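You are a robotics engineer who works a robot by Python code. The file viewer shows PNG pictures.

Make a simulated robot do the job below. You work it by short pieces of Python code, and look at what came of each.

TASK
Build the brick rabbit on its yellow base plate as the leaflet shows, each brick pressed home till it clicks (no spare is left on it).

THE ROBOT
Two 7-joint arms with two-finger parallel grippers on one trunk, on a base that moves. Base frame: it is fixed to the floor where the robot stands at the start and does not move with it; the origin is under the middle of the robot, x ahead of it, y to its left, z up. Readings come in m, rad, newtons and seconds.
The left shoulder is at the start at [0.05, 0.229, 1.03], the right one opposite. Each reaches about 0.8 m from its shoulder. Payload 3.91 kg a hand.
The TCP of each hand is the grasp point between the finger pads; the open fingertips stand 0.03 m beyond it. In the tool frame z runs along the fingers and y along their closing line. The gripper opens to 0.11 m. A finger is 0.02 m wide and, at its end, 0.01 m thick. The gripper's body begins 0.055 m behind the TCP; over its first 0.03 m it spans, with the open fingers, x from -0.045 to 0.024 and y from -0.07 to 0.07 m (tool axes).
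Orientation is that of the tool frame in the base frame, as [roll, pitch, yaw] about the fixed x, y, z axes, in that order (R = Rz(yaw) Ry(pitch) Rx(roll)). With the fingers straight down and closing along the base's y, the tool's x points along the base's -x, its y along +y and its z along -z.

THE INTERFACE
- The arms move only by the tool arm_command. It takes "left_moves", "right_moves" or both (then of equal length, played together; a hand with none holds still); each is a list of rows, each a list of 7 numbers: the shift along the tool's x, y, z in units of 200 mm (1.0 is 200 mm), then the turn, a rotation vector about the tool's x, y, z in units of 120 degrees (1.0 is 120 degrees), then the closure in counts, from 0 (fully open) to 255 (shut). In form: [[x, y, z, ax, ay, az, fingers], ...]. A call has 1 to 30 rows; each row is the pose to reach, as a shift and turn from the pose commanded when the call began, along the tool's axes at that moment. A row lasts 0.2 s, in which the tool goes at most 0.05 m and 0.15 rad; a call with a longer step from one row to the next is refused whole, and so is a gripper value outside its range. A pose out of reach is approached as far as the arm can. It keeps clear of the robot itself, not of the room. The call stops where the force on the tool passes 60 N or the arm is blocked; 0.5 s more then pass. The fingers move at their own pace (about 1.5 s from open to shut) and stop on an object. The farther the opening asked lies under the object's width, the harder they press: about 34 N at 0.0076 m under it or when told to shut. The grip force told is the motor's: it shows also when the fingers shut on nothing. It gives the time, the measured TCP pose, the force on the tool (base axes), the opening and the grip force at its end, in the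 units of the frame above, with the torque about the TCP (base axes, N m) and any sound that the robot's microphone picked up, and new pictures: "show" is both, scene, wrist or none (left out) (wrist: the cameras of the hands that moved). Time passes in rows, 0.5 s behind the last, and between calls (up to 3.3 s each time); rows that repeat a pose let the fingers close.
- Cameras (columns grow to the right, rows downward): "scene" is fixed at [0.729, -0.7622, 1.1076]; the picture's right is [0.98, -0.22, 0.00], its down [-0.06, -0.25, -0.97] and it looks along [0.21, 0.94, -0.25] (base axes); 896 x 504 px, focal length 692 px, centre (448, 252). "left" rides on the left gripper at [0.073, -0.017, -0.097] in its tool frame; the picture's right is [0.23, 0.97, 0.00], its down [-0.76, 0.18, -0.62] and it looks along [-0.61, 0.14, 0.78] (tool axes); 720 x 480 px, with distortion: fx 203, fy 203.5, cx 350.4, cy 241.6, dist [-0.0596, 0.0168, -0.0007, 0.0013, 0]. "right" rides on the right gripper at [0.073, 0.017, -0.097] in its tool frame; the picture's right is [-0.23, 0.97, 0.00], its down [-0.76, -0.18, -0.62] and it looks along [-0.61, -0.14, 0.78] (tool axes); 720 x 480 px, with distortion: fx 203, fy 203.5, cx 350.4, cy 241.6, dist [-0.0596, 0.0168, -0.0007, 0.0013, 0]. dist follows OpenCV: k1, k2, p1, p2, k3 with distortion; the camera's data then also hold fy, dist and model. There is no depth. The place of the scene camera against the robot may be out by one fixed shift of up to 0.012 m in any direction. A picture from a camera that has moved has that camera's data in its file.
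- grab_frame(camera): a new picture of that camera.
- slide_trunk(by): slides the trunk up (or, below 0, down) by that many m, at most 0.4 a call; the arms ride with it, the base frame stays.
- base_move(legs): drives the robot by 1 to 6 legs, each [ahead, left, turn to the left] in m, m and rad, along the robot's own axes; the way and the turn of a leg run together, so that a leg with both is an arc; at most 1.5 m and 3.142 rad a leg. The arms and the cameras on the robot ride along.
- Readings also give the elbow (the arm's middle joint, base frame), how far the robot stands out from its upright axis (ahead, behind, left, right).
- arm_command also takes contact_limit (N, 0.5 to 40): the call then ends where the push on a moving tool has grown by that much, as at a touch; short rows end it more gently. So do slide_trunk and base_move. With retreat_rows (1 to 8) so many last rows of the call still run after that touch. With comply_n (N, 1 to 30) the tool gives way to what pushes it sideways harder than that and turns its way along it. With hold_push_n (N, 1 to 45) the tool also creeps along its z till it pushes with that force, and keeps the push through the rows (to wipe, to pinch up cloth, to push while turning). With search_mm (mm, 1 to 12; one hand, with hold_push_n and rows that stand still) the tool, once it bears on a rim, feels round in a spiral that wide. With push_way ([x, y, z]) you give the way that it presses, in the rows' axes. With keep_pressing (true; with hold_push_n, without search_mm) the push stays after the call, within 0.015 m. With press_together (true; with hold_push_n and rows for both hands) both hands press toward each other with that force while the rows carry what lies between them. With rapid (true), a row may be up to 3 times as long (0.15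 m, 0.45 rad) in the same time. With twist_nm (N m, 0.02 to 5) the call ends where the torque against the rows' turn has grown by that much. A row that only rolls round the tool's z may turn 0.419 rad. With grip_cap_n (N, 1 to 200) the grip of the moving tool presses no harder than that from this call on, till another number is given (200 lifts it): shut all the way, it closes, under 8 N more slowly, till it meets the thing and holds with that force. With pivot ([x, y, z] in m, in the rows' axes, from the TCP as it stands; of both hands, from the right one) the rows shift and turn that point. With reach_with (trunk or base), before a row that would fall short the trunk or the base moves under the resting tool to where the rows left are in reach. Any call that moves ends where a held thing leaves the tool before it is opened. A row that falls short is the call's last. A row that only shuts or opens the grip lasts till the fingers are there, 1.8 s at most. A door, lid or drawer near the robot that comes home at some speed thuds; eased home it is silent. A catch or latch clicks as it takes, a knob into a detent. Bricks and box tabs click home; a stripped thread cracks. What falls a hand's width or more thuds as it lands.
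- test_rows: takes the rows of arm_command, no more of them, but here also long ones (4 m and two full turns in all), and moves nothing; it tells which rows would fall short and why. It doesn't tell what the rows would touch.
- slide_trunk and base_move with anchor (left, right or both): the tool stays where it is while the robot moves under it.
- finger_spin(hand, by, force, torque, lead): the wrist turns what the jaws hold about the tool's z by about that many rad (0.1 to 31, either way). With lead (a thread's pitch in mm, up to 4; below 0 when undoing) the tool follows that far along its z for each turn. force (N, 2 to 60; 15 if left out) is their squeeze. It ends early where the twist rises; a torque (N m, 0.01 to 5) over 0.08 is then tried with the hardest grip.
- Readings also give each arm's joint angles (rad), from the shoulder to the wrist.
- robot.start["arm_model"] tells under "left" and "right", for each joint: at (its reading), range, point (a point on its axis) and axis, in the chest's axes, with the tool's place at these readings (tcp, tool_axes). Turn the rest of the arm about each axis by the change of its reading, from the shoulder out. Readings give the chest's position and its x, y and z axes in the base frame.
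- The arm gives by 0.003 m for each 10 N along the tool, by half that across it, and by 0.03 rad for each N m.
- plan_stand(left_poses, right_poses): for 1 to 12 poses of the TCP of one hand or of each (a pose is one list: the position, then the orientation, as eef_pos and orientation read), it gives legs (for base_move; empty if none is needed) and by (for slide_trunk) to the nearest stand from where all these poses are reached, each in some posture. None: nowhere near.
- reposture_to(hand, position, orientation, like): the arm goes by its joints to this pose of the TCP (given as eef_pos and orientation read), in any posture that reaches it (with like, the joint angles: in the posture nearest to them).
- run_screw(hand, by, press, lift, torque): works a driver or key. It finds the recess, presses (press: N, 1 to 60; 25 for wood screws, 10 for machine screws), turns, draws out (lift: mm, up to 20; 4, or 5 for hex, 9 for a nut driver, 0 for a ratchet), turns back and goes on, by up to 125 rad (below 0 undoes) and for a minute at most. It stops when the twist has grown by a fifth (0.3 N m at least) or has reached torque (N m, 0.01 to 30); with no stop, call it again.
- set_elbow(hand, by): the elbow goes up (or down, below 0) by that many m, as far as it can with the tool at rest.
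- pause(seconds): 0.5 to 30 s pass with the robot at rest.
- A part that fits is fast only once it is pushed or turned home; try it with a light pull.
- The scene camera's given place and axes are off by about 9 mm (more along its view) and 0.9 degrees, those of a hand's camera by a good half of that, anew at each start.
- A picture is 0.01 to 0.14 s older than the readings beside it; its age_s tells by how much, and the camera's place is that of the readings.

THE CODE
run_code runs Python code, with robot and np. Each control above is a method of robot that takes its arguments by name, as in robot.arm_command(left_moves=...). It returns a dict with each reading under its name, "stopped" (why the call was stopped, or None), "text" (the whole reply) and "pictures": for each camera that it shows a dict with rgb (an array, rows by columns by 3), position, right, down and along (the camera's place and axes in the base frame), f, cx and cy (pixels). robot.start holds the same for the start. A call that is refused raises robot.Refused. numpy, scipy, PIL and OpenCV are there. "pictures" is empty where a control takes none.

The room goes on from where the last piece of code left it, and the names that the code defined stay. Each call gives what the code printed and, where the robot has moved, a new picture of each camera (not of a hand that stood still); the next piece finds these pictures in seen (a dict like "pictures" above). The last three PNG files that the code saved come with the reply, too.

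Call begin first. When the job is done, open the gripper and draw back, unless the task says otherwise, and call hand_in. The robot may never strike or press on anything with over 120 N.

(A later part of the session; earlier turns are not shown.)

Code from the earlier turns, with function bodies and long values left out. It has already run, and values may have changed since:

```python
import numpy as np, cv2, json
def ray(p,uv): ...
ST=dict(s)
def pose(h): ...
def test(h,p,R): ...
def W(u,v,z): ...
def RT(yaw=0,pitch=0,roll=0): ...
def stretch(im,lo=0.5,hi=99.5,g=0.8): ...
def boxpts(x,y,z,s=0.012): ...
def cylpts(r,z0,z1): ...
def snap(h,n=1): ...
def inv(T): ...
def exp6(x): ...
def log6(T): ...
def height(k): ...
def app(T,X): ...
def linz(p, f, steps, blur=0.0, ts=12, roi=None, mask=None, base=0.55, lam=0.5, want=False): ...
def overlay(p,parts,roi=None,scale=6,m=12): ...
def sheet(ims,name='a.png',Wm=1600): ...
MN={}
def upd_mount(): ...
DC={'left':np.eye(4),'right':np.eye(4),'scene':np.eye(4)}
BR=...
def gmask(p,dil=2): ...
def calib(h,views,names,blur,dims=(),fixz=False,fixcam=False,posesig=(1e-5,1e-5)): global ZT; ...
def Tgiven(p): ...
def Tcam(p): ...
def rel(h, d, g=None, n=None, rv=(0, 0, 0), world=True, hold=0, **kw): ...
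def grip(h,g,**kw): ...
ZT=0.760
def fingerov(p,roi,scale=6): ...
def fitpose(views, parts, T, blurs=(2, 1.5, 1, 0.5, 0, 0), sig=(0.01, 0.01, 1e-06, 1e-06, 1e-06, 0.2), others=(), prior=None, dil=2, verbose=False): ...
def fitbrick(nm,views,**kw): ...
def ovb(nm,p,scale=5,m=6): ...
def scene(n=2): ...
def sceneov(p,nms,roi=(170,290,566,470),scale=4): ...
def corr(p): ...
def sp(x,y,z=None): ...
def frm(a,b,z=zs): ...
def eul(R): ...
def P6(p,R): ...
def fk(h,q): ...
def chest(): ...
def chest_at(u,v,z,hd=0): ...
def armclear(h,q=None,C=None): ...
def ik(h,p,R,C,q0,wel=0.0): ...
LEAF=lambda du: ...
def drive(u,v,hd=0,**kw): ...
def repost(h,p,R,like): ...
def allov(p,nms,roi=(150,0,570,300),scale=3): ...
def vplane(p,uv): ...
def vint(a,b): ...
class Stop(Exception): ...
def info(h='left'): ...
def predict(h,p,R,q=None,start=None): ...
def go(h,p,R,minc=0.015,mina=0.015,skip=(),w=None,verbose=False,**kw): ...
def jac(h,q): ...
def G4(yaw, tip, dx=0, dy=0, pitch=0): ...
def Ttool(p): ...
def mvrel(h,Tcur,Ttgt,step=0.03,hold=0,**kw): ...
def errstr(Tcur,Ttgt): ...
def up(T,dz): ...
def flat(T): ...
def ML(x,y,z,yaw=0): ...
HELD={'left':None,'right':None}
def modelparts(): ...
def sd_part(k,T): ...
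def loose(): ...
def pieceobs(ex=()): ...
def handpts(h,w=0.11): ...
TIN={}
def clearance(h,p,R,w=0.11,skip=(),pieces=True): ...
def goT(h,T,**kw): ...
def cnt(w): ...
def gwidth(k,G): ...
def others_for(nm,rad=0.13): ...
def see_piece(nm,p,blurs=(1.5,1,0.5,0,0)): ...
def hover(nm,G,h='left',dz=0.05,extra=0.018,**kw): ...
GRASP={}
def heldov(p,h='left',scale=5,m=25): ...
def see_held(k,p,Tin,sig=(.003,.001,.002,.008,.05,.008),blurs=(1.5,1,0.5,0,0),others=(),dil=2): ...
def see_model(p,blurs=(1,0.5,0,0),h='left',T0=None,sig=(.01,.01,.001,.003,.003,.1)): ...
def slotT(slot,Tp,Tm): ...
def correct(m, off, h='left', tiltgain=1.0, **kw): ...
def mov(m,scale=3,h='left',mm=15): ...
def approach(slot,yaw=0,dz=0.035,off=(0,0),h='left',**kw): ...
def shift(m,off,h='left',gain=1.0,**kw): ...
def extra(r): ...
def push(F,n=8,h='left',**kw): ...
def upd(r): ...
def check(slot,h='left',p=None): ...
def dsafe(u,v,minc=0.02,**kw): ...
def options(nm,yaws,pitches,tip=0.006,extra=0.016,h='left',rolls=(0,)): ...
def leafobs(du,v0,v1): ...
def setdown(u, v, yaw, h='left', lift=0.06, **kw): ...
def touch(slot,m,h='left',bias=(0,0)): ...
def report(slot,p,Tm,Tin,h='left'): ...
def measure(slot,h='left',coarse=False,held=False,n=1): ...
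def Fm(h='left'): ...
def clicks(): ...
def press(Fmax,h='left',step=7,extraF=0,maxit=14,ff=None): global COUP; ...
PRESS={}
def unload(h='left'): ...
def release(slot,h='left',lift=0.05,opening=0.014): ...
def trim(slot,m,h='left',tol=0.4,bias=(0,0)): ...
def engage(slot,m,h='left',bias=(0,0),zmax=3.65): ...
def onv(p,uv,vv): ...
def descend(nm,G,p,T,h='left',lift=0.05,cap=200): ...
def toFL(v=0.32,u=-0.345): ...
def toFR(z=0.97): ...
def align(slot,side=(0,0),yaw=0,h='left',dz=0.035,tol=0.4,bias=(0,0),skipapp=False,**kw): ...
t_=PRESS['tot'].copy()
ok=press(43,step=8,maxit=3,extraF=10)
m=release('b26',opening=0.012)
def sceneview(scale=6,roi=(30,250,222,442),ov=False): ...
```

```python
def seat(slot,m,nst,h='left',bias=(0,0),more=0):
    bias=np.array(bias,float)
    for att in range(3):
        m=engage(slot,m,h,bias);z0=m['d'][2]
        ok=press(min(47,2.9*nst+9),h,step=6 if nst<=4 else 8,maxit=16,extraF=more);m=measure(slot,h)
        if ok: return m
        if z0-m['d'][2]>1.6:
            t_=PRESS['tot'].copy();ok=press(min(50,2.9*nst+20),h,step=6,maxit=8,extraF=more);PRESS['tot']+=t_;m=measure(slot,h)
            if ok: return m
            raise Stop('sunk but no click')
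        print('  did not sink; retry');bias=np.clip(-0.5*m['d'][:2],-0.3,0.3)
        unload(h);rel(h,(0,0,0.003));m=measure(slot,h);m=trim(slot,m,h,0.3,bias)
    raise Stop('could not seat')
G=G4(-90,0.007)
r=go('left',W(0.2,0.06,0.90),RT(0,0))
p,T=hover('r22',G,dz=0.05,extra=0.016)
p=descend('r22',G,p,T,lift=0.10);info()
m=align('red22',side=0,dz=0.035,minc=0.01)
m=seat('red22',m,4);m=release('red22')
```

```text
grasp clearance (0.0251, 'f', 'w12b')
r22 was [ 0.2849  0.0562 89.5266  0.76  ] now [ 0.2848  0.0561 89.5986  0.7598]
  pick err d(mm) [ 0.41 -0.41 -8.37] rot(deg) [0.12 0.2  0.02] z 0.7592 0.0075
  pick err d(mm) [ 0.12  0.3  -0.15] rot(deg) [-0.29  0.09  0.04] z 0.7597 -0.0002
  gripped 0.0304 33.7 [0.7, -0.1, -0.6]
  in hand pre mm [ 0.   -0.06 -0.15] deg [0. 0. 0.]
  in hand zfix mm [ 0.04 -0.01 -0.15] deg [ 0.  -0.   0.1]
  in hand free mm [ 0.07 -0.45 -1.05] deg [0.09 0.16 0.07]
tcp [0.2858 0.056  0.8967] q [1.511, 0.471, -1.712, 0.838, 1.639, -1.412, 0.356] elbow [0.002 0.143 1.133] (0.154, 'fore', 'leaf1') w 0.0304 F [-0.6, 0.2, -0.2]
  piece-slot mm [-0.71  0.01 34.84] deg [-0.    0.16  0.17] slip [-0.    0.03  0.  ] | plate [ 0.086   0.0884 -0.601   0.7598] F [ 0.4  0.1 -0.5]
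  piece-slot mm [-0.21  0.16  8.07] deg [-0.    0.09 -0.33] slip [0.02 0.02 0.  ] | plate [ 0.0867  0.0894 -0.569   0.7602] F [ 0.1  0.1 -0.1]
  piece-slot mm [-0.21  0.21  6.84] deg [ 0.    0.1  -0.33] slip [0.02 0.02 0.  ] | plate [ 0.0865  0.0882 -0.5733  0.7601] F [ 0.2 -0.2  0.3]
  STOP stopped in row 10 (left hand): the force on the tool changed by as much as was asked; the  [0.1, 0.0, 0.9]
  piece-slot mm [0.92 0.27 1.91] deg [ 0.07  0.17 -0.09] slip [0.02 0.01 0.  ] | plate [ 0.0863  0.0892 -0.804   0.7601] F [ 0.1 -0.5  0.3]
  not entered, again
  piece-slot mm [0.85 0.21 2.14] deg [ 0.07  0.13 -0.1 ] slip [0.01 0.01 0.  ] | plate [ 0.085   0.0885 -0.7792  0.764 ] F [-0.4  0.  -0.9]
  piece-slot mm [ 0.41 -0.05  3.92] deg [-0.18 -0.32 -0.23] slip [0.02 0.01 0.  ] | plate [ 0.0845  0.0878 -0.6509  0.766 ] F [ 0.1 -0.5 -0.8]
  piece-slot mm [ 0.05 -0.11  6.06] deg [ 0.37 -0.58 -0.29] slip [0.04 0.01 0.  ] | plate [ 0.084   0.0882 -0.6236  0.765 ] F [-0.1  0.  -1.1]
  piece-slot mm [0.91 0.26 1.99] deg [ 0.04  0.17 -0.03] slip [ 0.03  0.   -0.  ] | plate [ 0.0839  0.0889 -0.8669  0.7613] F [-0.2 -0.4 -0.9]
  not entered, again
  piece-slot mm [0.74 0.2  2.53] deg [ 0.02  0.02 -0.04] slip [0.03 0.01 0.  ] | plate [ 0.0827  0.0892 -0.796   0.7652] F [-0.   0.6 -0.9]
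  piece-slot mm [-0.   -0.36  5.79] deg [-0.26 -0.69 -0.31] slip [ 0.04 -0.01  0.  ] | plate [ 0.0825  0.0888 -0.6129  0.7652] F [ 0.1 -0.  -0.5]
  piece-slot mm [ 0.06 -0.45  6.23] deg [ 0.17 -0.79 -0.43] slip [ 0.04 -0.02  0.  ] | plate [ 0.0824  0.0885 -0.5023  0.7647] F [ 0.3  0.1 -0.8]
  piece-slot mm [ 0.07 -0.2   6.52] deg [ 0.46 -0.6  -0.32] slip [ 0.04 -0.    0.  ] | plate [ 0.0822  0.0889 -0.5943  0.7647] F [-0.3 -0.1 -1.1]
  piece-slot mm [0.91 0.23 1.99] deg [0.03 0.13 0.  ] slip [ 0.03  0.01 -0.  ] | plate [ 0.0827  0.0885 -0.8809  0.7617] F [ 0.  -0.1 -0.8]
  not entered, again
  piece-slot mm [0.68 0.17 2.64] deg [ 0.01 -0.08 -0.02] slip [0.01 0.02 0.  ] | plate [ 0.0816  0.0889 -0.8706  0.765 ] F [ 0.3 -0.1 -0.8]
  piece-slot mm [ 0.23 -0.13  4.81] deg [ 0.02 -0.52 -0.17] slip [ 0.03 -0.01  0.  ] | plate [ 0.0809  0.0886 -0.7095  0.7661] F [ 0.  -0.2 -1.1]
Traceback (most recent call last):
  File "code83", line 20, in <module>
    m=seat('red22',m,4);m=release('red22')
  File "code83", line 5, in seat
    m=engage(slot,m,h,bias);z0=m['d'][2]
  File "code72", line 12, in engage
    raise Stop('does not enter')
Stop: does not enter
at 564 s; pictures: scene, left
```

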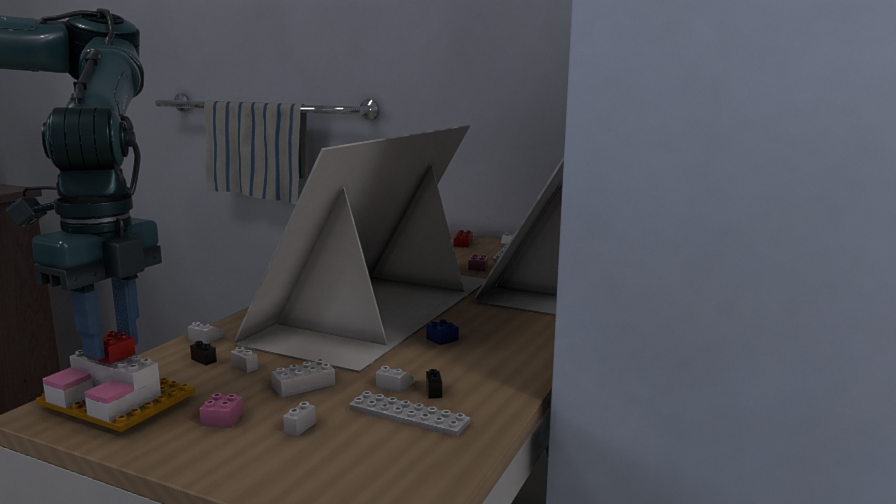

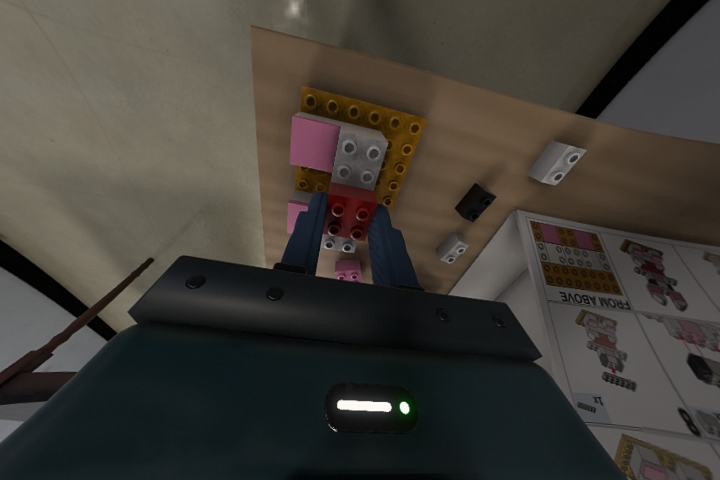

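```python
r=rel('left',(0,0,-0.016),n=16,contact_limit=4);print(r['stopped'],r['left_ft_force'],pose('left')[0][2]-0.8418)
m=measure('red22',coarse=True)
ok=press(21,step=6);print(ok);m=measure('red22');print(pose('left')[0][2]-0.8418)
if ok: m=release('red22');sheet([mov(m,3),sceneview(4,(20,320,212,442))])
```

```text
stopped in row 11 (left hand): the force on the tool changed by as much as was asked; the commanded pose now lies on the row's line, as far along as the tool got [-0.5, -0.3, 0.2] 0.0031999999999999806
  piece-slot mm [0.9  0.26 1.92] deg [0.08 0.13 0.08] slip [ 0.03  0.   -0.  ] | plate [ 0.0804  0.0882 -0.9649  0.7609] F [-0.   0.5  0.4]
   F [-0.7  0.3  4.7] T [0.03 0.03 0.01] dz -0.1 cmd [ 0.   0.  -1.8]
   F [-1.8  1.2  6.5] T [ 0.    0.03 -0.03] dz -0.2 cmd [-0.1  0.  -3.6]
   F [-2.2  1.5 10.3] T [ 0.02  0.08 -0.06] dz -0.2 cmd [-0.3  0.2 -5.4]
   F [-2.   1.2  9.6] T [0.05 0.08 0.03] dz -2.5 cmd [-0.5  0.3 -7.2]
  >> heard: click
   F [-1.2 -0.2 10.8] T [0.05 0.15 0.02] dz -2.7 cmd [-0.7  0.5 -9. ]
True
  piece-slot mm [ 0.88  0.24 -1.17] deg [ 0.01 -0.05  0.07] slip [ 0.13 -0.    0.  ] | plate [ 0.0806  0.0882 -0.9735  0.7611] F [-0.9 -0.6 10.2]
0.000500000000000056
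   unloaded [-0.1 -0.3  0.2]
  opened 0.0463 [0.5, -0.2, 0.0]
  seated check red22 mm [-0.1   0.37  0.02] deg [ 0.89  0.32 -0.11] plate [ 0.08    0.0891 -1.0009  0.7601]
at 580 s; pictures: scene, left, a.png
```

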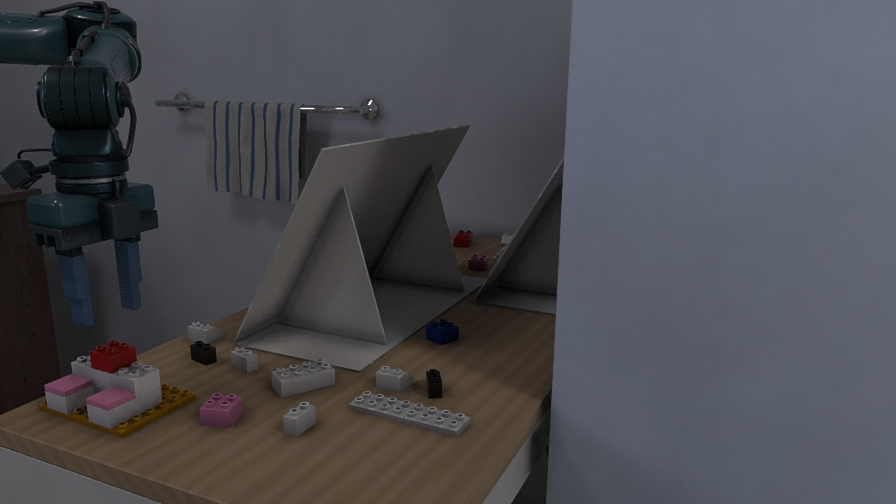

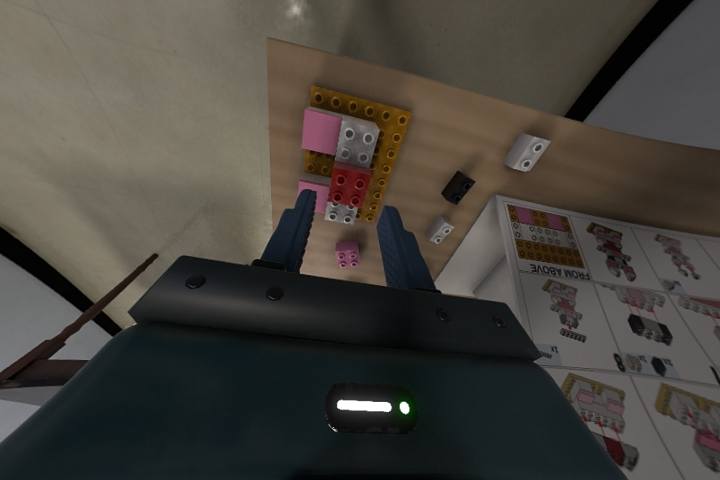

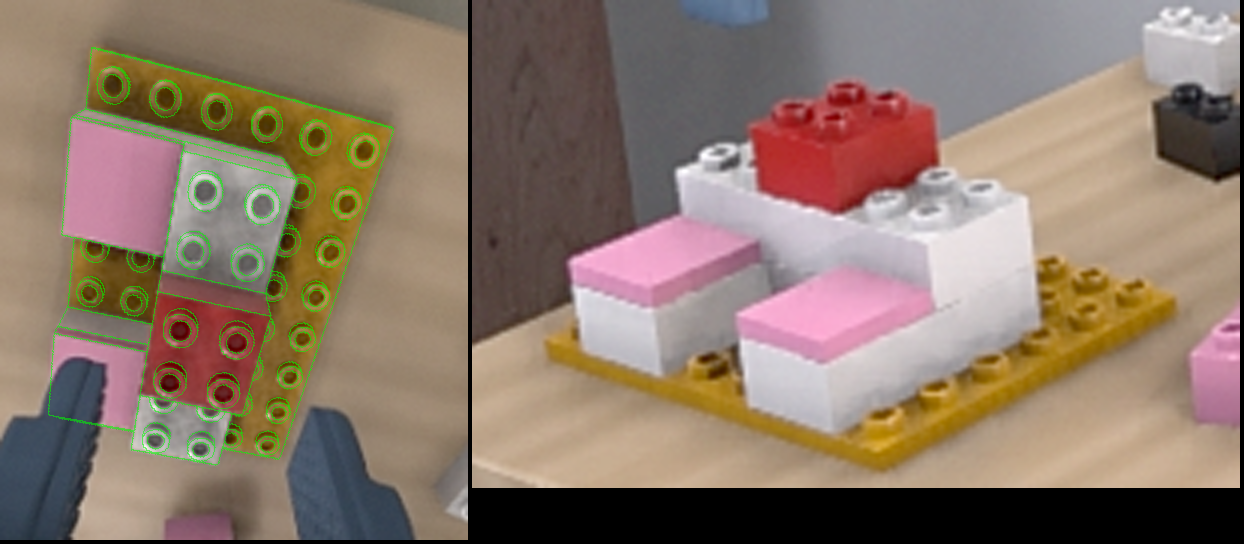

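```python
def engage(slot,m,h='left',bias=(0,0),zmax=4.0):
    for i in range(3):
        m=touch(slot,m,h,bias)
        if m['d'][2]<zmax: return m
        print('  on the stud tops, again');r=shift(m,(*bias,5.8),h,contact_limit=4);m=measure(slot,h)
        if m['Tm'][2,3]>ZT+0.0022 and m['d'][2]<4.6:
            print('  the model came along: it has entered');rel(h,(0,0,-0.006),n=8,contact_limit=4);return measure(slot,h)
        m=trim(slot,m,h,0.35,bias)
    raise Stop('does not enter')
def seat(slot,m,nst,h='left',bias=(0,0),more=0):
    bias=np.array(bias,float)
    for att in range(3):
        m=engage(slot,m,h,bias);z0=m['d'][2]
        ok=press(min(47,2.9*nst+8),h,step=5 if nst<=2 else 6 if nst<=4 else 8,maxit=16,extraF=more);m=measure(slot,h)
        if ok: return m
        if z0-m['d'][2]>1.6:
            t_=PRESS['tot'].copy();ok=press(min(50,2.9*nst+20),h,step=6,maxit=8,extraF=more);PRESS['tot']+=t_;m=measure(slot,h)
            if ok: return m
            raise Stop('sunk but no click')
        print('  did not sink; retry')
        unload(h);rel(h,(0,0,0.003));m=measure(slot,h)
        if m['Tm'][2,3]>ZT+0.0022 and m['d'][2]<4.2:
            rel(h,(0,0,-0.006),n=8,contact_limit=4);raise Stop('entered but did not sink')
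        m=trim(slot,m,h,0.3,bias)
    raise Stop('could not seat')
_descend=descend
def descend(nm,G,p,T,h='left',lift=0.05,cap=200):
    k=BR[nm][0];Tg=flat(T)@G;c=clearance(h,Tg[:3,3],Tg[:3,:3],ST[h+'_grip_width'],skip=(nm,('f','table')))
    if c[0]<0.002: raise Stop('grasp clearance %s'%(c,))
    a,q=predict(h,Tg[:3,3],Tg[:3,:3])
    if a[0]<0.012: raise Stop('arm clearance %s'%(a,))
    t=test(h,Tg[:3,3],Tg[:3,:3])
    if 'every row' not in t: raise Stop(t)
    r=mvrel(h,Ttool(p),up(Tg,0.008),contact_limit=5)
    if r['stopped']: raise Stop(r['stopped'])
    for it in range(4):
        p=snap(h);T=see_piece(nm,p,(1,0.5,0,0));Tg=flat(T)@G;e=(Tg[:3,3]-Ttool(p)[:3,3]);print('  pick err',errstr(Ttool(p),Tg),'z %.4f'%T[2,3])
        if it==3 or (it>=1 and np.abs(e).max()<0.00075): break
        r=mvrel(h,Ttool(p),Tg,step=0.003,contact_limit=4)
        if r['stopped']: print(r['stopped'])
    pre=inv(Ttool(p))@T;Tin=inv(G).copy();Tin[0,3]=pre[0,3];Tin[2,3]=pre[2,3]+0.4*(T[2,3]-ZT)
    r=grip(h,255,grip_cap_n=cap);w=r[h+'_grip_width'];print('  gripped',w,r[h+'_grasp_force'],r[h+'_ft_force'])
    if abs(w-gwidth(k,G))>0.005: raise Stop('odd width')
    HELD[h]=nm;TIN[h]=Tin;GRASP[h]=G
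    r=rel(h,(0,0,lift))
    p=snap(h);Ta=see_held(k,p,Tin,sig=(.003,.001,1e-6,1e-6,1e-6,.008));Tf=see_held(k,p,Tin)
    for n_,X in(('pre',Tin),('zfix',Ta),('free',Tf)):
        e=log6(G@X);print('  in hand',n_,'mm',(e[:3]*1000).round(2),'deg',np.degrees(e[3:]).round(2))
    TIN[h]=Ta if max(k[1:])<=2 else Ta@exp6(0.6*log6(inv(Ta)@Tf))
    return p
G=G4(180,0.007,dx=-0.002)
r=go('left',W(0.04,0.20,0.90),RT(-45,0))
p,T=hover('wsd',G,dz=0.05,extra=0.014);info()
p=descend('wsd',G,p,T,lift=0.10);info();hv=heldov(p,scale=4)
r=go('left',W(0.04,0.16,0.90),RT(0,0))
m=align('slL',side=-1,dz=0.04,minc=0.01)
sheet([hv,mov(m,3)])
```

```text
grasp clearance (0.0147, 'f', 'leaf1')
wsd was [ 0.0239  0.2734 90.0229  0.76  ] now [ 0.0255  0.2742 90.1062  0.7594]
tcp [0.0243 0.2717 0.8474] q [1.41, 1.536, -1.765, 1.787, 1.487, -1.227, -1.304] elbow [-0.254  0.327  1.144] (0.131, 'fore', 'leaf1') w 0.0463 F [0.4, -0.2, 0.1]
  pick err d(mm) [-0.15  0.63 -7.9 ] rot(deg) [ 0.03 -0.04  0.23] z 0.7598
  pick err d(mm) [ 0.06 -0.37 -0.18] rot(deg) [ 0.06  0.   -0.02] z 0.7597
  gripped 0.0305 33.9 [-0.1, 0.3, 1.1]
  in hand pre mm [-0.33  0.   -0.04] deg [0. 0. 0.]
  in hand zfix mm [-0.19  0.01 -0.04] deg [-0.  -0.  -0.1]
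  in hand free mm [-0.56 -0.07 -0.41] deg [-0.22  0.51  0.14]
tcp [0.0245 0.2741 0.896 ] q [1.435, 1.574, -1.639, 1.827, 1.52, -1.374, -1.312] elbow [-0.266  0.326  1.144] (0.154, 'fore', 'leaf1') w 0.0305 F [0.0, 0.2, -0.6]
  piece-slot mm [-3.84  0.05 40.37] deg [ 0.13 -0.33  0.24] slip [ 0.01 -0.05 -0.  ] | plate [ 0.0789  0.0888 -0.9469  0.7603] F [ 0.  -0.  -0.1]
  piece-slot mm [-2.41 -0.71  7.09] deg [-0.09  0.06 -0.2 ] slip [ 0.02 -0.07  0.  ] | plate [ 0.08    0.0892 -0.8439  0.7599] F [ 0.  -0.   0.2]
  piece-slot mm [-0.38 -0.86  6.06] deg [ 0.   -0.14 -0.1 ] slip [-0.   -0.07  0.  ] | plate [ 0.0801  0.0896 -0.9719  0.7598] F [-0.1  0.   0. ]
  piece-slot mm [0.12 0.62 6.02] deg [-0.1  -0.1  -0.18] slip [ 0.   -0.06  0.  ] | plate [ 0.08    0.0895 -0.921   0.7602] F [-0.3 -0.1  0.3]
  piece-slot mm [0.13 0.56 5.97] deg [-0.09 -0.09 -0.17] slip [-0.   -0.06  0.  ] | plate [ 0.08    0.0895 -0.9323  0.7603] F [ 0.   0.4 -0.1]
  piece-slot mm [ 0.55 -0.43  6.02] deg [-0.01 -0.11 -0.09] slip [-0.   -0.06  0.  ] | plate [ 0.0798  0.0897 -0.932   0.7604] F [ 0.1 -0.2 -0.3]
at 602 s; pictures: scene, left, a.png
```

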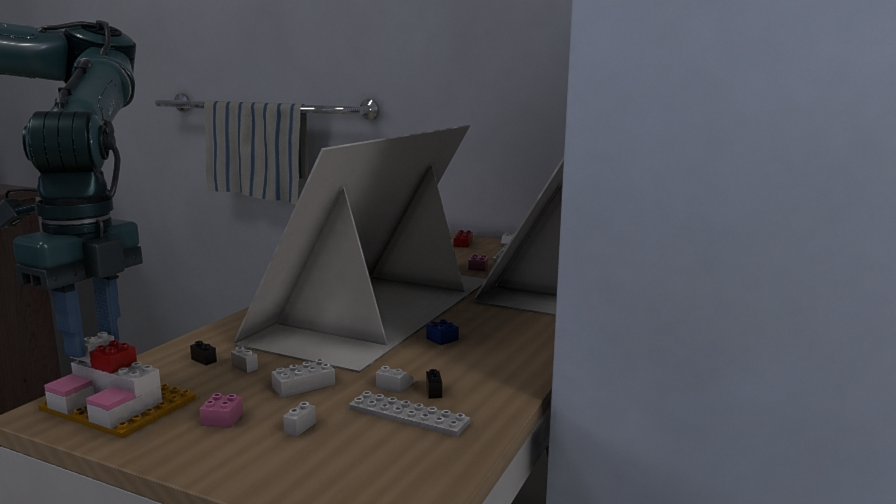

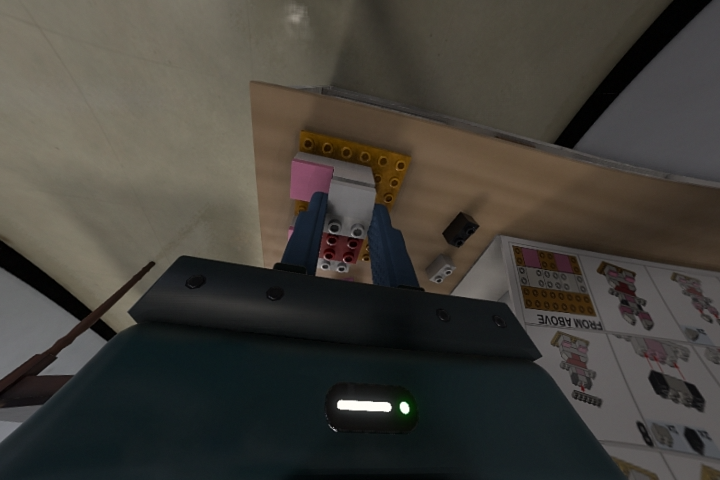

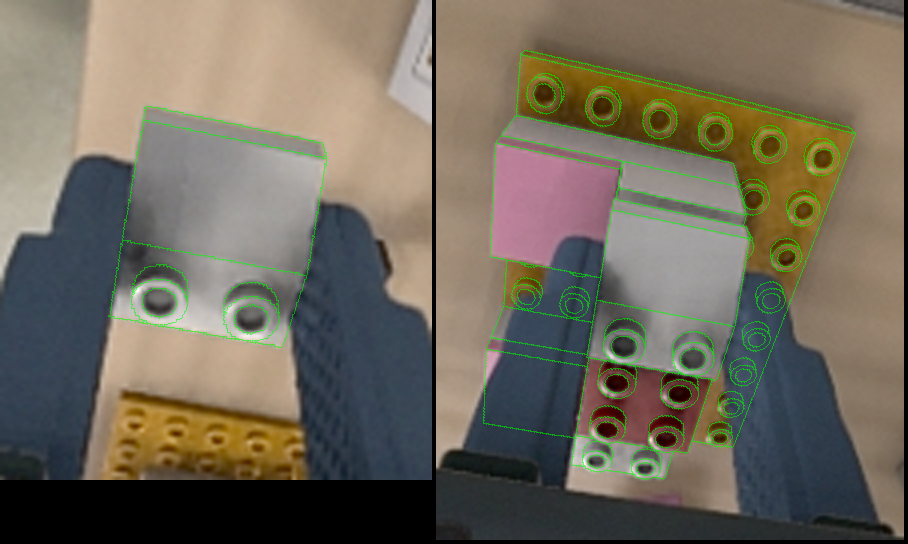

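```python
m=seat('slL',m,4);m=release('slL')
toFL(0.27)
options('wsa',(0,180),(0,),tip=0.007,extra=0.014)
```

```text
STOP stopped in row 7 (left hand): the force on the tool changed by as much as was asked; the c [0.3, 0.1, -0.3]
  piece-slot mm [-0.   -0.85  3.84] deg [-0.06 -0.09 -0.16] slip [ 0.02 -0.06  0.  ] | plate [ 0.0801  0.0894 -0.9123  0.7601] F [-0.2 -0.3  0. ]
   F [-0.6  0.2  4.7] T [ 0.13 -0.04  0.  ] dz -0.1 cmd [ 0.   0.  -1.8]
   F [-1.5  0.5  7.2] T [0.11 0.01 0.07] dz -0.1 cmd [ 0.   0.  -3.6]
   F [-2.5  0.6 11.3] T [ 0.16 -0.    0.03] dz -0.2 cmd [-0.2  0.1 -5.4]
   F [-0.2 -0.  14.9] T [0.17 0.12 0.05] dz -0.2 cmd [-0.4  0.1 -7.2]
   F [-1.2  0.5 17.5] T [ 0.17  0.11 -0.01] dz -0.2 cmd [-0.4  0.1 -8.6]
   F [-1.7  0.6 19. ] T [0.2 0.1 0. ] dz -0.2 cmd [-0.6  0.2 -9.2]
  piece-slot mm [ 0.03 -0.87  3.73] deg [ 0.29 -0.39 -0.15] slip [ 0.   -0.05  0.  ] | plate [ 0.0801  0.0891 -0.91    0.76  ] F [-1.8  1.2 19.8]
  did not sink; retry
   unloaded [-0.3  0.3  2.2]
  piece-slot mm [-0.18 -0.75  5.86] deg [ 0.02 -0.1  -0.07] slip [-0.   -0.06  0.  ] | plate [ 0.0798  0.0887 -1.005   0.7604] F [0.2 0.1 0.1]
  piece-slot mm [-0.64  0.19  5.81] deg [-0.03 -0.11 -0.11] slip [ 0.01 -0.06 -0.  ] | plate [ 0.0793  0.0895 -0.9262  0.7603] F [ 0.3 -0.   0.1]
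  piece-slot mm [-0.16 -0.77  5.78] deg [ 0.01 -0.1  -0.05] slip [-0.   -0.06  0.  ] | plate [ 0.0795  0.0901 -1.0183  0.7595] F [ 0.1  0.1 -0.5]
  piece-slot mm [0.14 0.6  6.06] deg [-0.14 -0.21 -0.22] slip [-0.   -0.06  0.  ] | plate [ 0.0801  0.0889 -0.8304  0.7608] F [ 0.5 -0.2 -0.1]
  piece-slot mm [-0.27 -0.78  5.81] deg [-0.01 -0.18 -0.12] slip [-0.   -0.06  0.  ] | plate [ 0.0804  0.0888 -0.9706  0.7605] F [-0.  -0.2  0.1]
  STOP stopped in row 7 (left hand): the force on the tool changed by as much as was asked; the c [0.1, 0.2, -1.0]
  piece-slot mm [0.25 0.16 2.9 ] deg [-0.04 -0.22 -0.25] slip [ 0.02 -0.07  0.  ] | plate [ 0.08    0.0896 -0.8568  0.7601] F [-0.  -0.  -0.1]
   F [-0.8  0.8  4.6] T [-0.04  0.06 -0.01] dz 0.0 cmd [ 0.   0.  -1.8]
   F [-1.4  1.5  9.1] T [0.04 0.07 0.01] dz -0.4 cmd [-0.1  0.1 -3.6]
   F [-2.2  1.6 10.7] T [0.05 0.1  0.  ] dz -0.1 cmd [-0.2  0.2 -5.4]
   F [-1.1 -0.5 10. ] T [-0.01  0.07 -0.01] dz -2.1 cmd [-0.5  0.4 -7.2]
  >> heard: click
   F [-1.7 -0.2 11.8] T [-0.02  0.12  0.  ] dz -3.9 cmd [-0.6  0.4 -9. ]
  piece-slot mm [ 0.39  0.12 -0.48] deg [-0.01 -0.18 -0.24] slip [ 0.01 -0.06  0.  ] | plate [ 0.0802  0.0894 -0.9213  0.7596] F [-1.7  0.  12. ]
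   unloaded [-0.1 -0.1  0.4]
  opened 0.0465 [0.7, -0.2, -0.2]
  seated check slL mm [-0.16 -0.02  0.11] deg [ 0.06  0.66 -0.29] plate [ 0.0786  0.0896 -0.9493  0.7605]
tcp [0.0193 0.1912 0.9685] q [1.471, 1.524, -1.45, 2.058, 1.576, -1.595, 0.531] elbow [-0.25   0.33   1.152] (0.207, 'fore', 'leaf1') w 0.0465 F [0.3, 0.5, 0.2]
base [-0.345  0.266  0.055] None [0.399, 0.295, 0.599, 0.599]
tcp [0.0065 0.6714 0.9702] q [1.471, 1.524, -1.45, 2.059, 1.576, -1.597, 0.532] elbow [-0.259  0.804  1.153] (0.083, 'upper', 'rail') w 0.0465 F [0.2, -0.3, -0.6]
wsa yaw 0 (56) pitch 0 (0.0066, 'body', 'leaf1') (0.0066, 'body', 'leaf1') (0.076, 'upper', 'rail') [ 1.2   1.32 -1.65  1.58  1.47 -1.13  1.27] every row is in reach
wsa yaw 180 (236) pitch 0 (0.0059, 'body', 'leaf1') (0.0059, 'body', 'leaf1') (0.076, 'upper', 'rail') [ 1.21  1.32 -1.67  1.58  1.47 -1.13 -1.87] every row is in reach
at 644 s; pictures: scene, right, left
```

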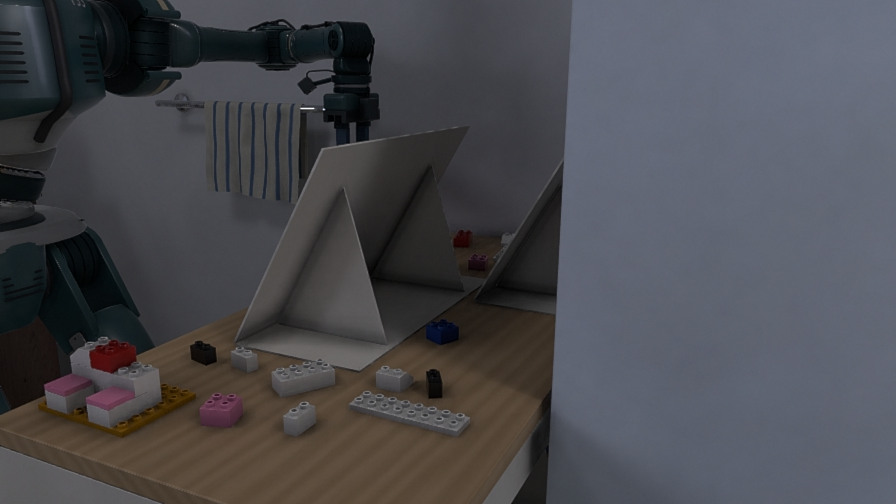

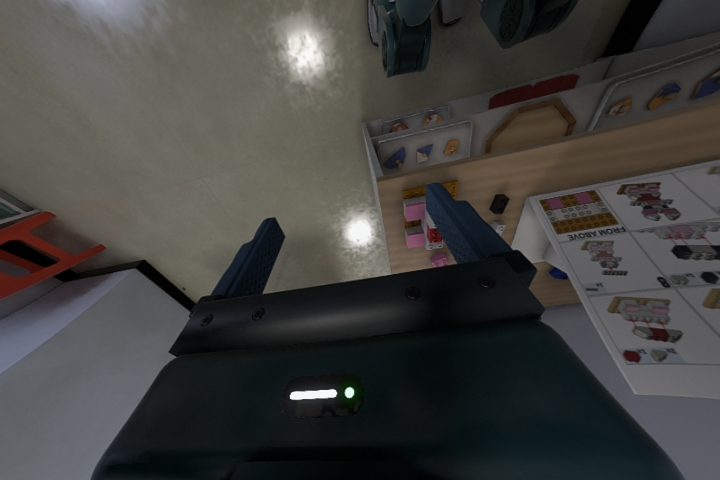

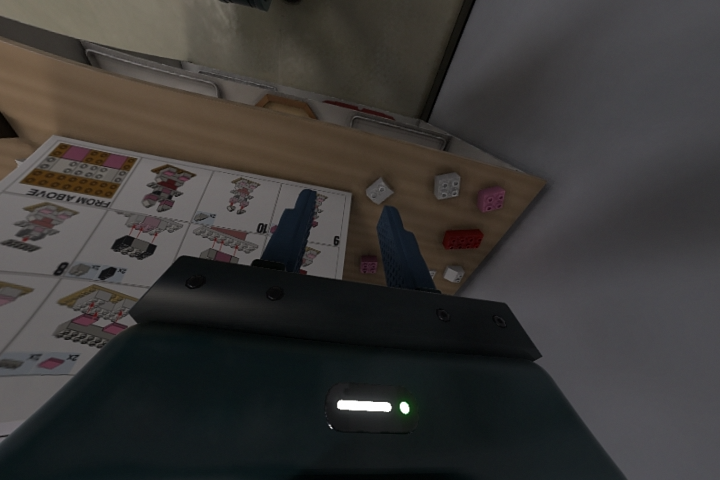

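```python
M=MN['left']@DC['left'];q_=dict(p);q_.update(position=M[:3,3],right=M[:3,0],down=M[:3,1],along=M[:3,2])
for uv in((183,256),(503,298)):
    d=ray(q_,uv);print(M[:3,3]+d*(-0.055-M[2,3])/d[2])
G=G4(0,0.007,dx=0.0)
r=go('left',W(0.03,0.75,0.93),RT(50,0))
p,T=hover('wsa',G,dz=0.045,extra=0.014,minc=0.005);info()
```

```text
[ 0.0214 -0.0559 -0.055 ]
[ 0.0238  0.0549 -0.055 ]
grasp clearance (0.0066, 'body', 'leaf1')
wsa was [ 0.0581  0.7346 56.2936  0.76  ] now [ 0.0579  0.734  56.2991  0.7595]
tcp [0.0572 0.7346 0.8417] q [1.213, 1.375, -1.539, 1.651, 1.473, -1.258, 1.267] elbow [-0.219  0.797  1.127] (0.077, 'upper', 'rail') w 0.0465 F [0.2, -0.1, 0.0]
at 647 s; pictures: scene, left
```

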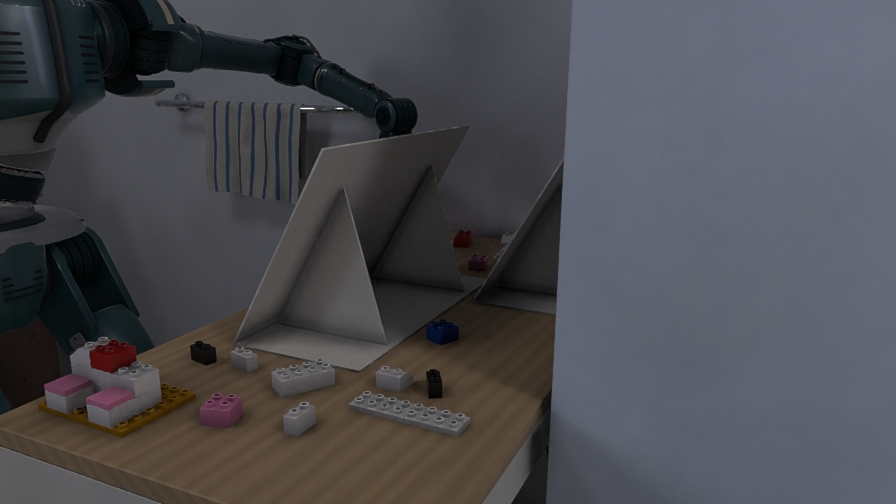

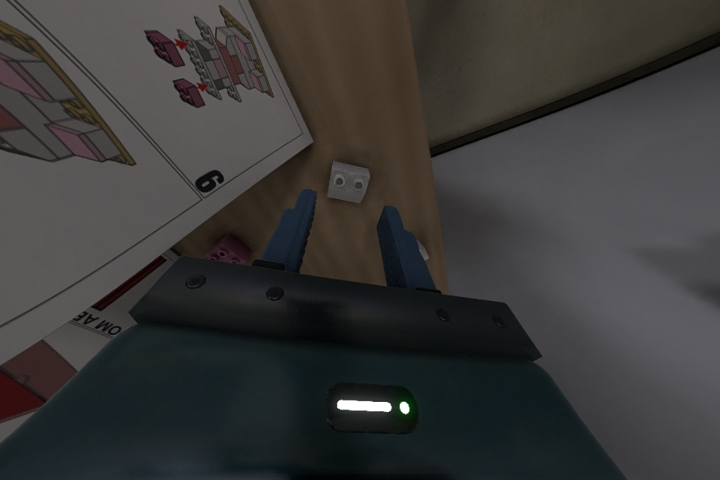

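```python
def handpts(h,w=0.11):
    sg=1 if h=='right' else -1;b=max(0.059,w/2+0.017)
    parts=dict(f=np.vstack([boxpts((-.01,.01),(w/2,w/2+.011),(0.0,.03),0.005),boxpts((-.01,.01),(-w/2-.011,-w/2),(0.0,.03),0.005),boxpts((-.011,.011),(w/2,w/2+.017),(-.055,.0),0.008),boxpts((-.011,.011),(-w/2-.017,-w/2),(-.055,.0),0.008)]),
      body=np.vstack([boxpts((-.026,.024),(-b,b),(-.085,-.055)),boxpts((-.047,-.02),(-.02,.02),(-.105,-.055)),boxpts((-.032,.032),(-.06,.06),(-.115,-.085))]),
      cam=boxpts((.05,.105),(sg*.017-.025,sg*.017+.025),(-.135,-.08)),wrist=cylpts(0.046,-0.235,-0.115))
    if HELD[h]:
        k=BR[HELD[h]][0];parts['held']=app(TIN[h],boxpts((-k[1]*.008,k[1]*.008),(-k[2]*.008,k[2]*.008),(0,height(k)),0.008))
    return parts
p=descend('wsa',G,p,T,lift=0.07);info()
toFR()
r=go('left',W(0.10,0.10,0.92),RT(0,0))
m=align('slR',side=1,dz=0.04,minc=0.01)
m=seat('slR',m,4);m=release('slR')
sheet([sceneview(4,(20,320,212,442))])
```

```text
pick err d(mm) [-0.02  0.15 -7.73] rot(deg) [-0.   -0.11  0.25] z 0.7598
  pick err d(mm) [-0.26 -0.42  0.27] rot(deg) [-0.23  0.28  0.12] z 0.7608
  gripped 0.0305 34.2 [0.7, 0.7, -0.5]
  in hand pre mm [-0.72  0.   -0.06] deg [0. 0. 0.]
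  in hand zfix mm [-0.56  0.01 -0.06] deg [ 0.    0.   -0.16]
  in hand free mm [-1.15 -0.12  1.09] deg [ 0.06  0.38 -0.39]
tcp [0.0581 0.7347 0.868 ] q [1.304, 1.401, -1.566, 1.688, 1.489, -1.314, 1.281] elbow [-0.225  0.798  1.132] (0.078, 'upper', 'rail') w 0.0305 F [0.7, -0.5, -0.7]
tcp [0.0034 0.6848 0.9689] q [1.405, 1.562, -1.382, 2.04, 1.585, -1.59, 0.478] elbow [-0.274  0.807  1.152] (0.083, 'upper', 'rail') w 0.0305 F [1.0, -0.2, 0.4]
base [-0.336 -0.211  0.055] None [0.395, 0.295, 0.599, 0.599]
tcp [0.0161 0.208  0.9685] q [1.405, 1.56, -1.382, 2.039, 1.585, -1.592, 0.476] elbow [-0.26   0.326  1.151] (0.204, 'fore', 'leaf1') w 0.0305 F [0.0, 0.7, -0.2]
  piece-slot mm [ 2.21 -0.66 39.66] deg [ 0.1  -0.12  0.01] slip [-0.03 -0.06  0.  ] | plate [ 0.0792  0.0911 -0.9978  0.7601] F [ 0.1 -0.1 -0. ]
  piece-slot mm [2.56 0.17 7.78] deg [ 0.08 -0.19 -0.04] slip [ 0.02 -0.07  0.  ] | plate [ 0.0786  0.0897 -0.9396  0.7614] F [0.2 0.  0.2]
  piece-slot mm [0.38 0.38 5.7 ] deg [ 0.1  -0.11  0.  ] slip [-0.01 -0.08  0.  ] | plate [ 0.0784  0.0902 -0.9841  0.7599] F [-0.  -0.5 -0.3]
  STOP stopped in row 8 (left hand): the force on the tool changed by as much as was asked; the c [-0.1, 0.5, 0.9]
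  piece-slot mm [0.7  0.04 2.66] deg [0.02 0.33 0.13] slip [-0.01 -0.08  0.  ] | plate [ 0.0773  0.0913 -1.1764  0.7607] F [-0.5 -0.2  0. ]
   F [-0.7  0.3  4.4] T [0.02 0.01 0.02] dz 0.0 cmd [-0.1  0.  -1.8]
   F [-1.1  1.   6.4] T [ 0.01  0.07 -0.03] dz -0.2 cmd [-0.2  0.1 -3.6]
   F [-2.   0.8  9.9] T [0.03 0.12 0.01] dz -0.4 cmd [-0.3  0.2 -5.4]
   F [-1.8  0.8  8.5] T [0.02 0.08 0.01] dz -3.4 cmd [-0.5  0.3 -7.2]
  >> heard: click
   F [-1.8  0.1 12.1] T [0.06 0.07 0.  ] dz -3.7 cmd [-0.7  0.4 -9. ]
  piece-slot mm [ 0.77 -0.02 -0.58] deg [-0.09  0.07  0.07] slip [-0.   -0.08  0.  ] | plate [ 0.0771  0.0908 -1.1661  0.7602] F [-1.7 -0.  12. ]
   unloaded [-0.8  0.4  2.4]
  opened 0.0464 [0.4, 0.4, -0.6]
  seated check slR mm [0.09 0.03 0.32] deg [ 0.29 -0.12 -0.11] plate [ 0.0761  0.0899 -1.1909  0.7603]
at 682 s; pictures: scene, right, left, a.png
```

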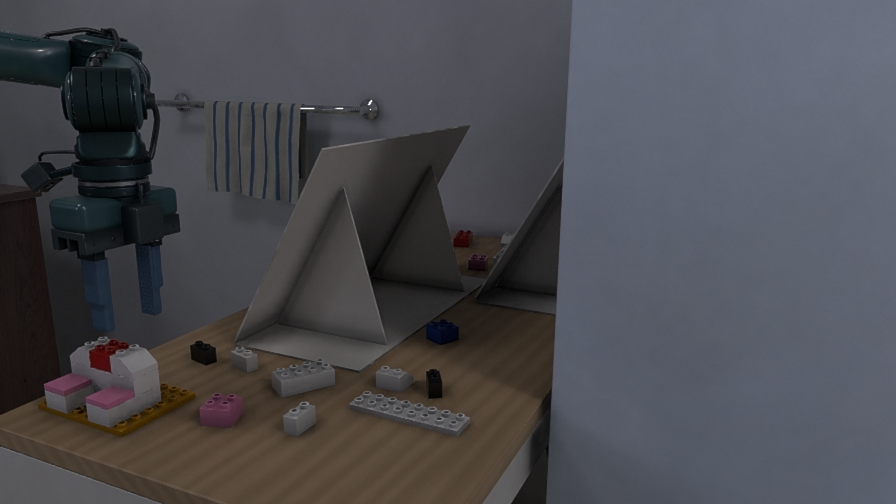

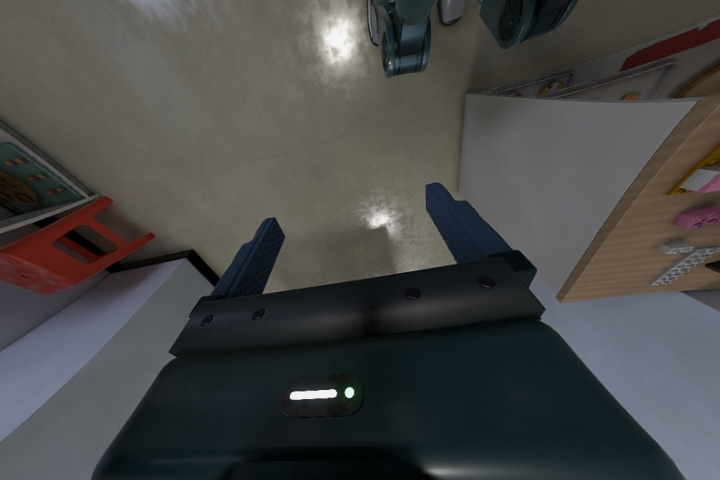

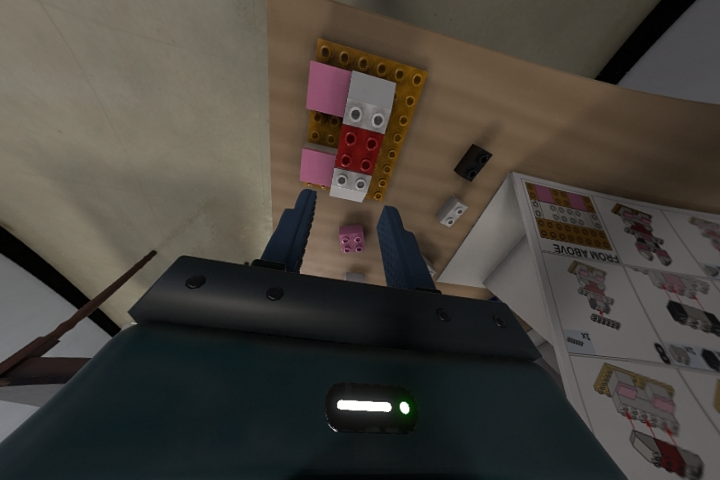

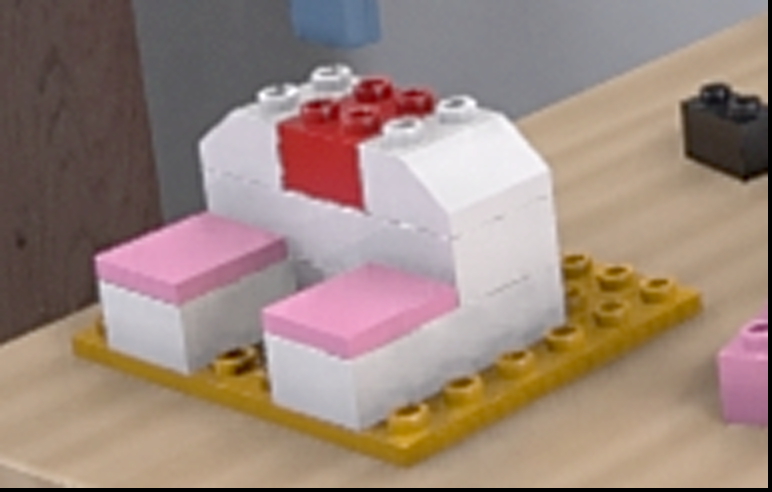

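```python
toFL(0.30)
r=go('left',W(0.08,0.84,0.92),RT(60,0));info()
options('r24',(180,),(0,),tip=0.007,extra=0.016)
G=G4(180,0.007)
p,T=hover('r24',G,dz=0.045,extra=0.016);info()
p=descend('r24',G,p,T,lift=0.07);info()
```

```text
tcp [0.0141 0.1896 0.9715] q [1.342, 1.538, -1.318, 2.084, 1.581, -1.593, 0.546] elbow [-0.252  0.331  1.155] (0.212, 'fore', 'leaf1') w 0.0464 F [0.2, 0.0, -0.5]
base [-0.341  0.299 -0.117] None [0.394, 0.295, 0.599, 0.6]
tcp [0.0073 0.6962 0.9724] q [1.344, 1.536, -1.318, 2.082, 1.581, -1.597, 0.548] elbow [-0.26   0.835  1.154] (0.063, 'upper', 'rail') w 0.0464 F [-0.4, 0.1, -0.2]
tcp [0.0788 0.8398 0.9197] q [1.239, 1.396, -1.326, 1.424, 1.527, -1.484, 1.075] elbow [-0.22   0.829  1.136] (0.056, 'upper', 'rail') w 0.0464 F [-0.1, 0.5, -0.3]
r24 yaw 180 (106) pitch 0 (0.027, 'f', 'p22b') (0.0325, 'body', 'lwall') (0.035, 'fore', 'lwall') [ 1.09  1.06 -1.37  0.69  1.6  -1.25  1.44] every row is in reach
grasp clearance (0.027, 'f', 'p22b')
r24 was [  0.1144   0.9169 -74.4739   0.76  ] now [  0.1145   0.9148 -74.6883   0.7602]
tcp [0.1146 0.9178 0.8424] q [1.183, 1.148, -1.4, 0.822, 1.581, -1.325, 1.499] elbow [-0.158  0.804  1.101] (0.035, 'fore', 'lwall') w 0.0475 F [-0.9, -0.4, -0.8]
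  pick err d(mm) [ 0.1  -0.29 -8.07] rot(deg) [ 0.09 -0.09  0.03] z 0.7604
  pick err d(mm) [-0.56  0.26 -0.32] rot(deg) [ 0.09 -0.16  0.01] z 0.7597
  gripped 0.0302 34.0 [-0.4, -0.8, -0.1]
  in hand pre mm [-0.43  0.   -0.18] deg [0. 0. 0.]
  in hand zfix mm [-0.21 -0.08 -0.18] deg [ 0.   -0.   -0.14]
  in hand free mm [-0.64 -0.03 -0.71] deg [ 0.28  0.56 -0.2 ]
tcp [0.1158 0.9156 0.8674] q [1.211, 1.171, -1.351, 0.86, 1.541, -1.398, 1.517] elbow [-0.159  0.804  1.11 ] (0.035, 'fore', 'lwall') w 0.0302 F [-0.9, -0.1, -0.7]
at 700 s; pictures: scene, right, left
```

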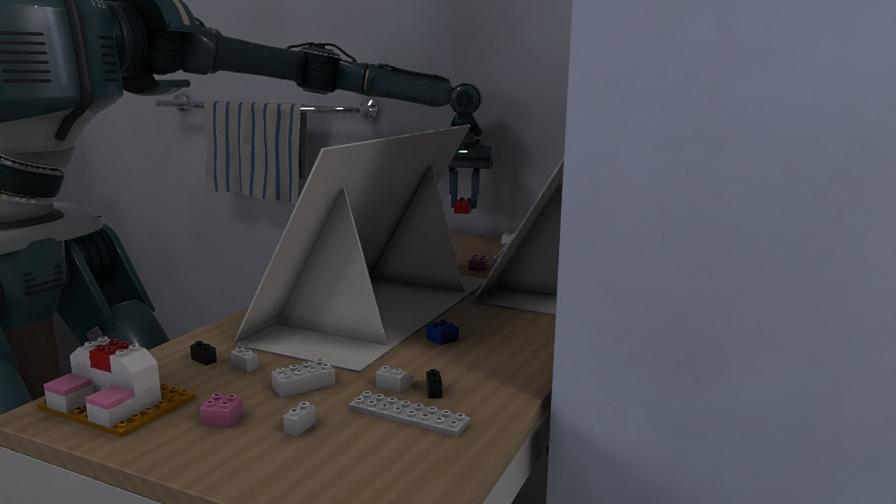

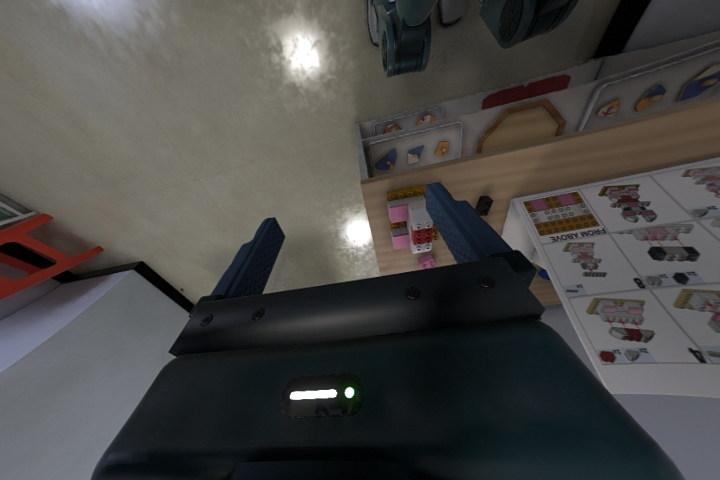

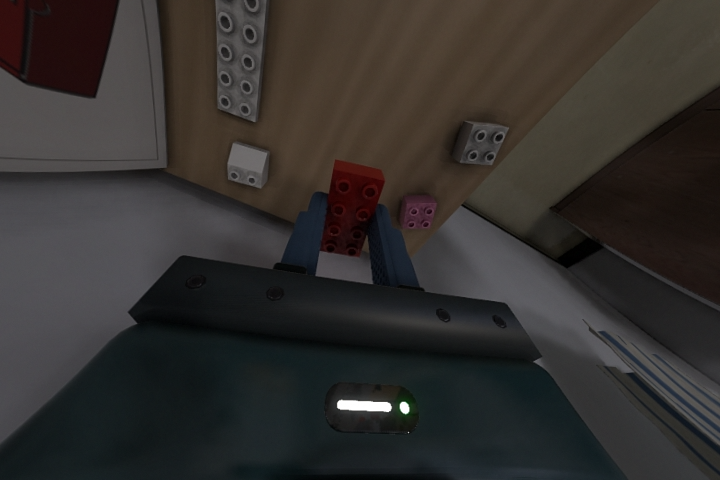

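```python
r=go('left',W(0.08,0.83,0.92),RT(70,0))
toFR()
r=go('left',W(0.075,0.10,0.93),RT(0,0))
m=align('red24',side=0,dz=0.03,minc=0.01,bias=(0.45,0.05))
m=seat('red24',m,8,bias=(0.45,0.05),more=6)
```

```text
tcp [0.0096 0.7169 0.9698] q [1.262, 1.559, -1.243, 2.028, 1.574, -1.593, 0.475] elbow [-0.268  0.838  1.155] (0.062, 'upper', 'rail') w 0.0302 F [1.3, -0.9, -0.4]
base [-0.333 -0.211 -0.232] None [0.397, 0.295, 0.598, 0.6]
tcp [0.0157 0.2112 0.9689] q [1.262, 1.557, -1.243, 2.025, 1.576, -1.593, 0.471] elbow [-0.26   0.33   1.153] (0.204, 'fore', 'leaf1') w 0.0302 F [0.3, -0.3, -0.1]
  piece-slot mm [ 0.09 -0.83 29.95] deg [ 0.13 -0.15 -0.23] slip [-0.07 -0.05  0.  ] | plate [ 0.078   0.0908 -1.1564  0.76  ] F [-0.1  0.1 -0.2]
  piece-slot mm [ 0.68 -0.68  8.13] deg [ 0.1   0.03 -0.31] slip [-0.07 -0.06  0.  ] | plate [ 0.0778  0.0902 -1.1041  0.7606] F [0.1 0.3 0. ]
  piece-slot mm [0.16 0.3  6.05] deg [ 0.09 -0.01 -0.31] slip [-0.08 -0.05  0.  ] | plate [ 0.0772  0.0905 -1.0649  0.7608] F [-0.   0.1 -0.3]
  STOP stopped in row 9 (left hand): the force on the tool changed by as much as was asked; the c [-0.4, 0.1, 0.3]
  piece-slot mm [0.56 0.13 2.93] deg [ 0.14 -0.28 -0.2 ] slip [-0.08 -0.05 -0.  ] | plate [ 0.0781  0.0905 -1.0642  0.7603] F [-0.  -0.4 -0.1]
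   F [-0.8  0.2  4.7] T [ 0.06 -0.01  0.02] dz 0.0 cmd [ 0.   0.  -2.4]
   F [-2.1  1.1 10.3] T [0.06 0.02 0.06] dz -0.5 cmd [-0.1  0.  -4.8]
   F [-2.6  1.6 15. ] T [0.04 0.08 0.06] dz -1.5 cmd [-0.3  0.1 -7.2]
   F [-3.1  0.4 18.6] T [ 0.03  0.12 -0.01] dz -1.6 cmd [-0.6  0.3 -9.6]
   F [-3.7  0.6 22. ] T [0.04 0.15 0.04] dz -1.8 cmd [ -1.    0.4 -12. ]
  >> heard: click
   F [-1.5  1.3 21.1] T [-0.01  0.17  0.02] dz -4.2 cmd [ -1.4   0.4 -14.4]
   F [-2.1  1.7 23.7] T [ 0.03  0.17 -0.01] dz -4.2 cmd [ -1.5   0.6 -16.2]
   F [-1.5 -0.2 25.6] T [-0.    0.24  0.02] dz -4.2 cmd [ -1.8   0.8 -17.2]
   F [-1.6  0.4 27.6] T [0.13 0.17 0.  ] dz -4.2 cmd [ -1.9   0.7 -17.7]
  piece-slot mm [ 0.6   0.13 -0.76] deg [-0.02 -0.54 -0.14] slip [-0.11 -0.07  0.  ] | plate [ 0.0775  0.0907 -1.1198  0.7598] F [-1.7  0.2 27.5]
at 729 s; pictures: scene, right, left
```

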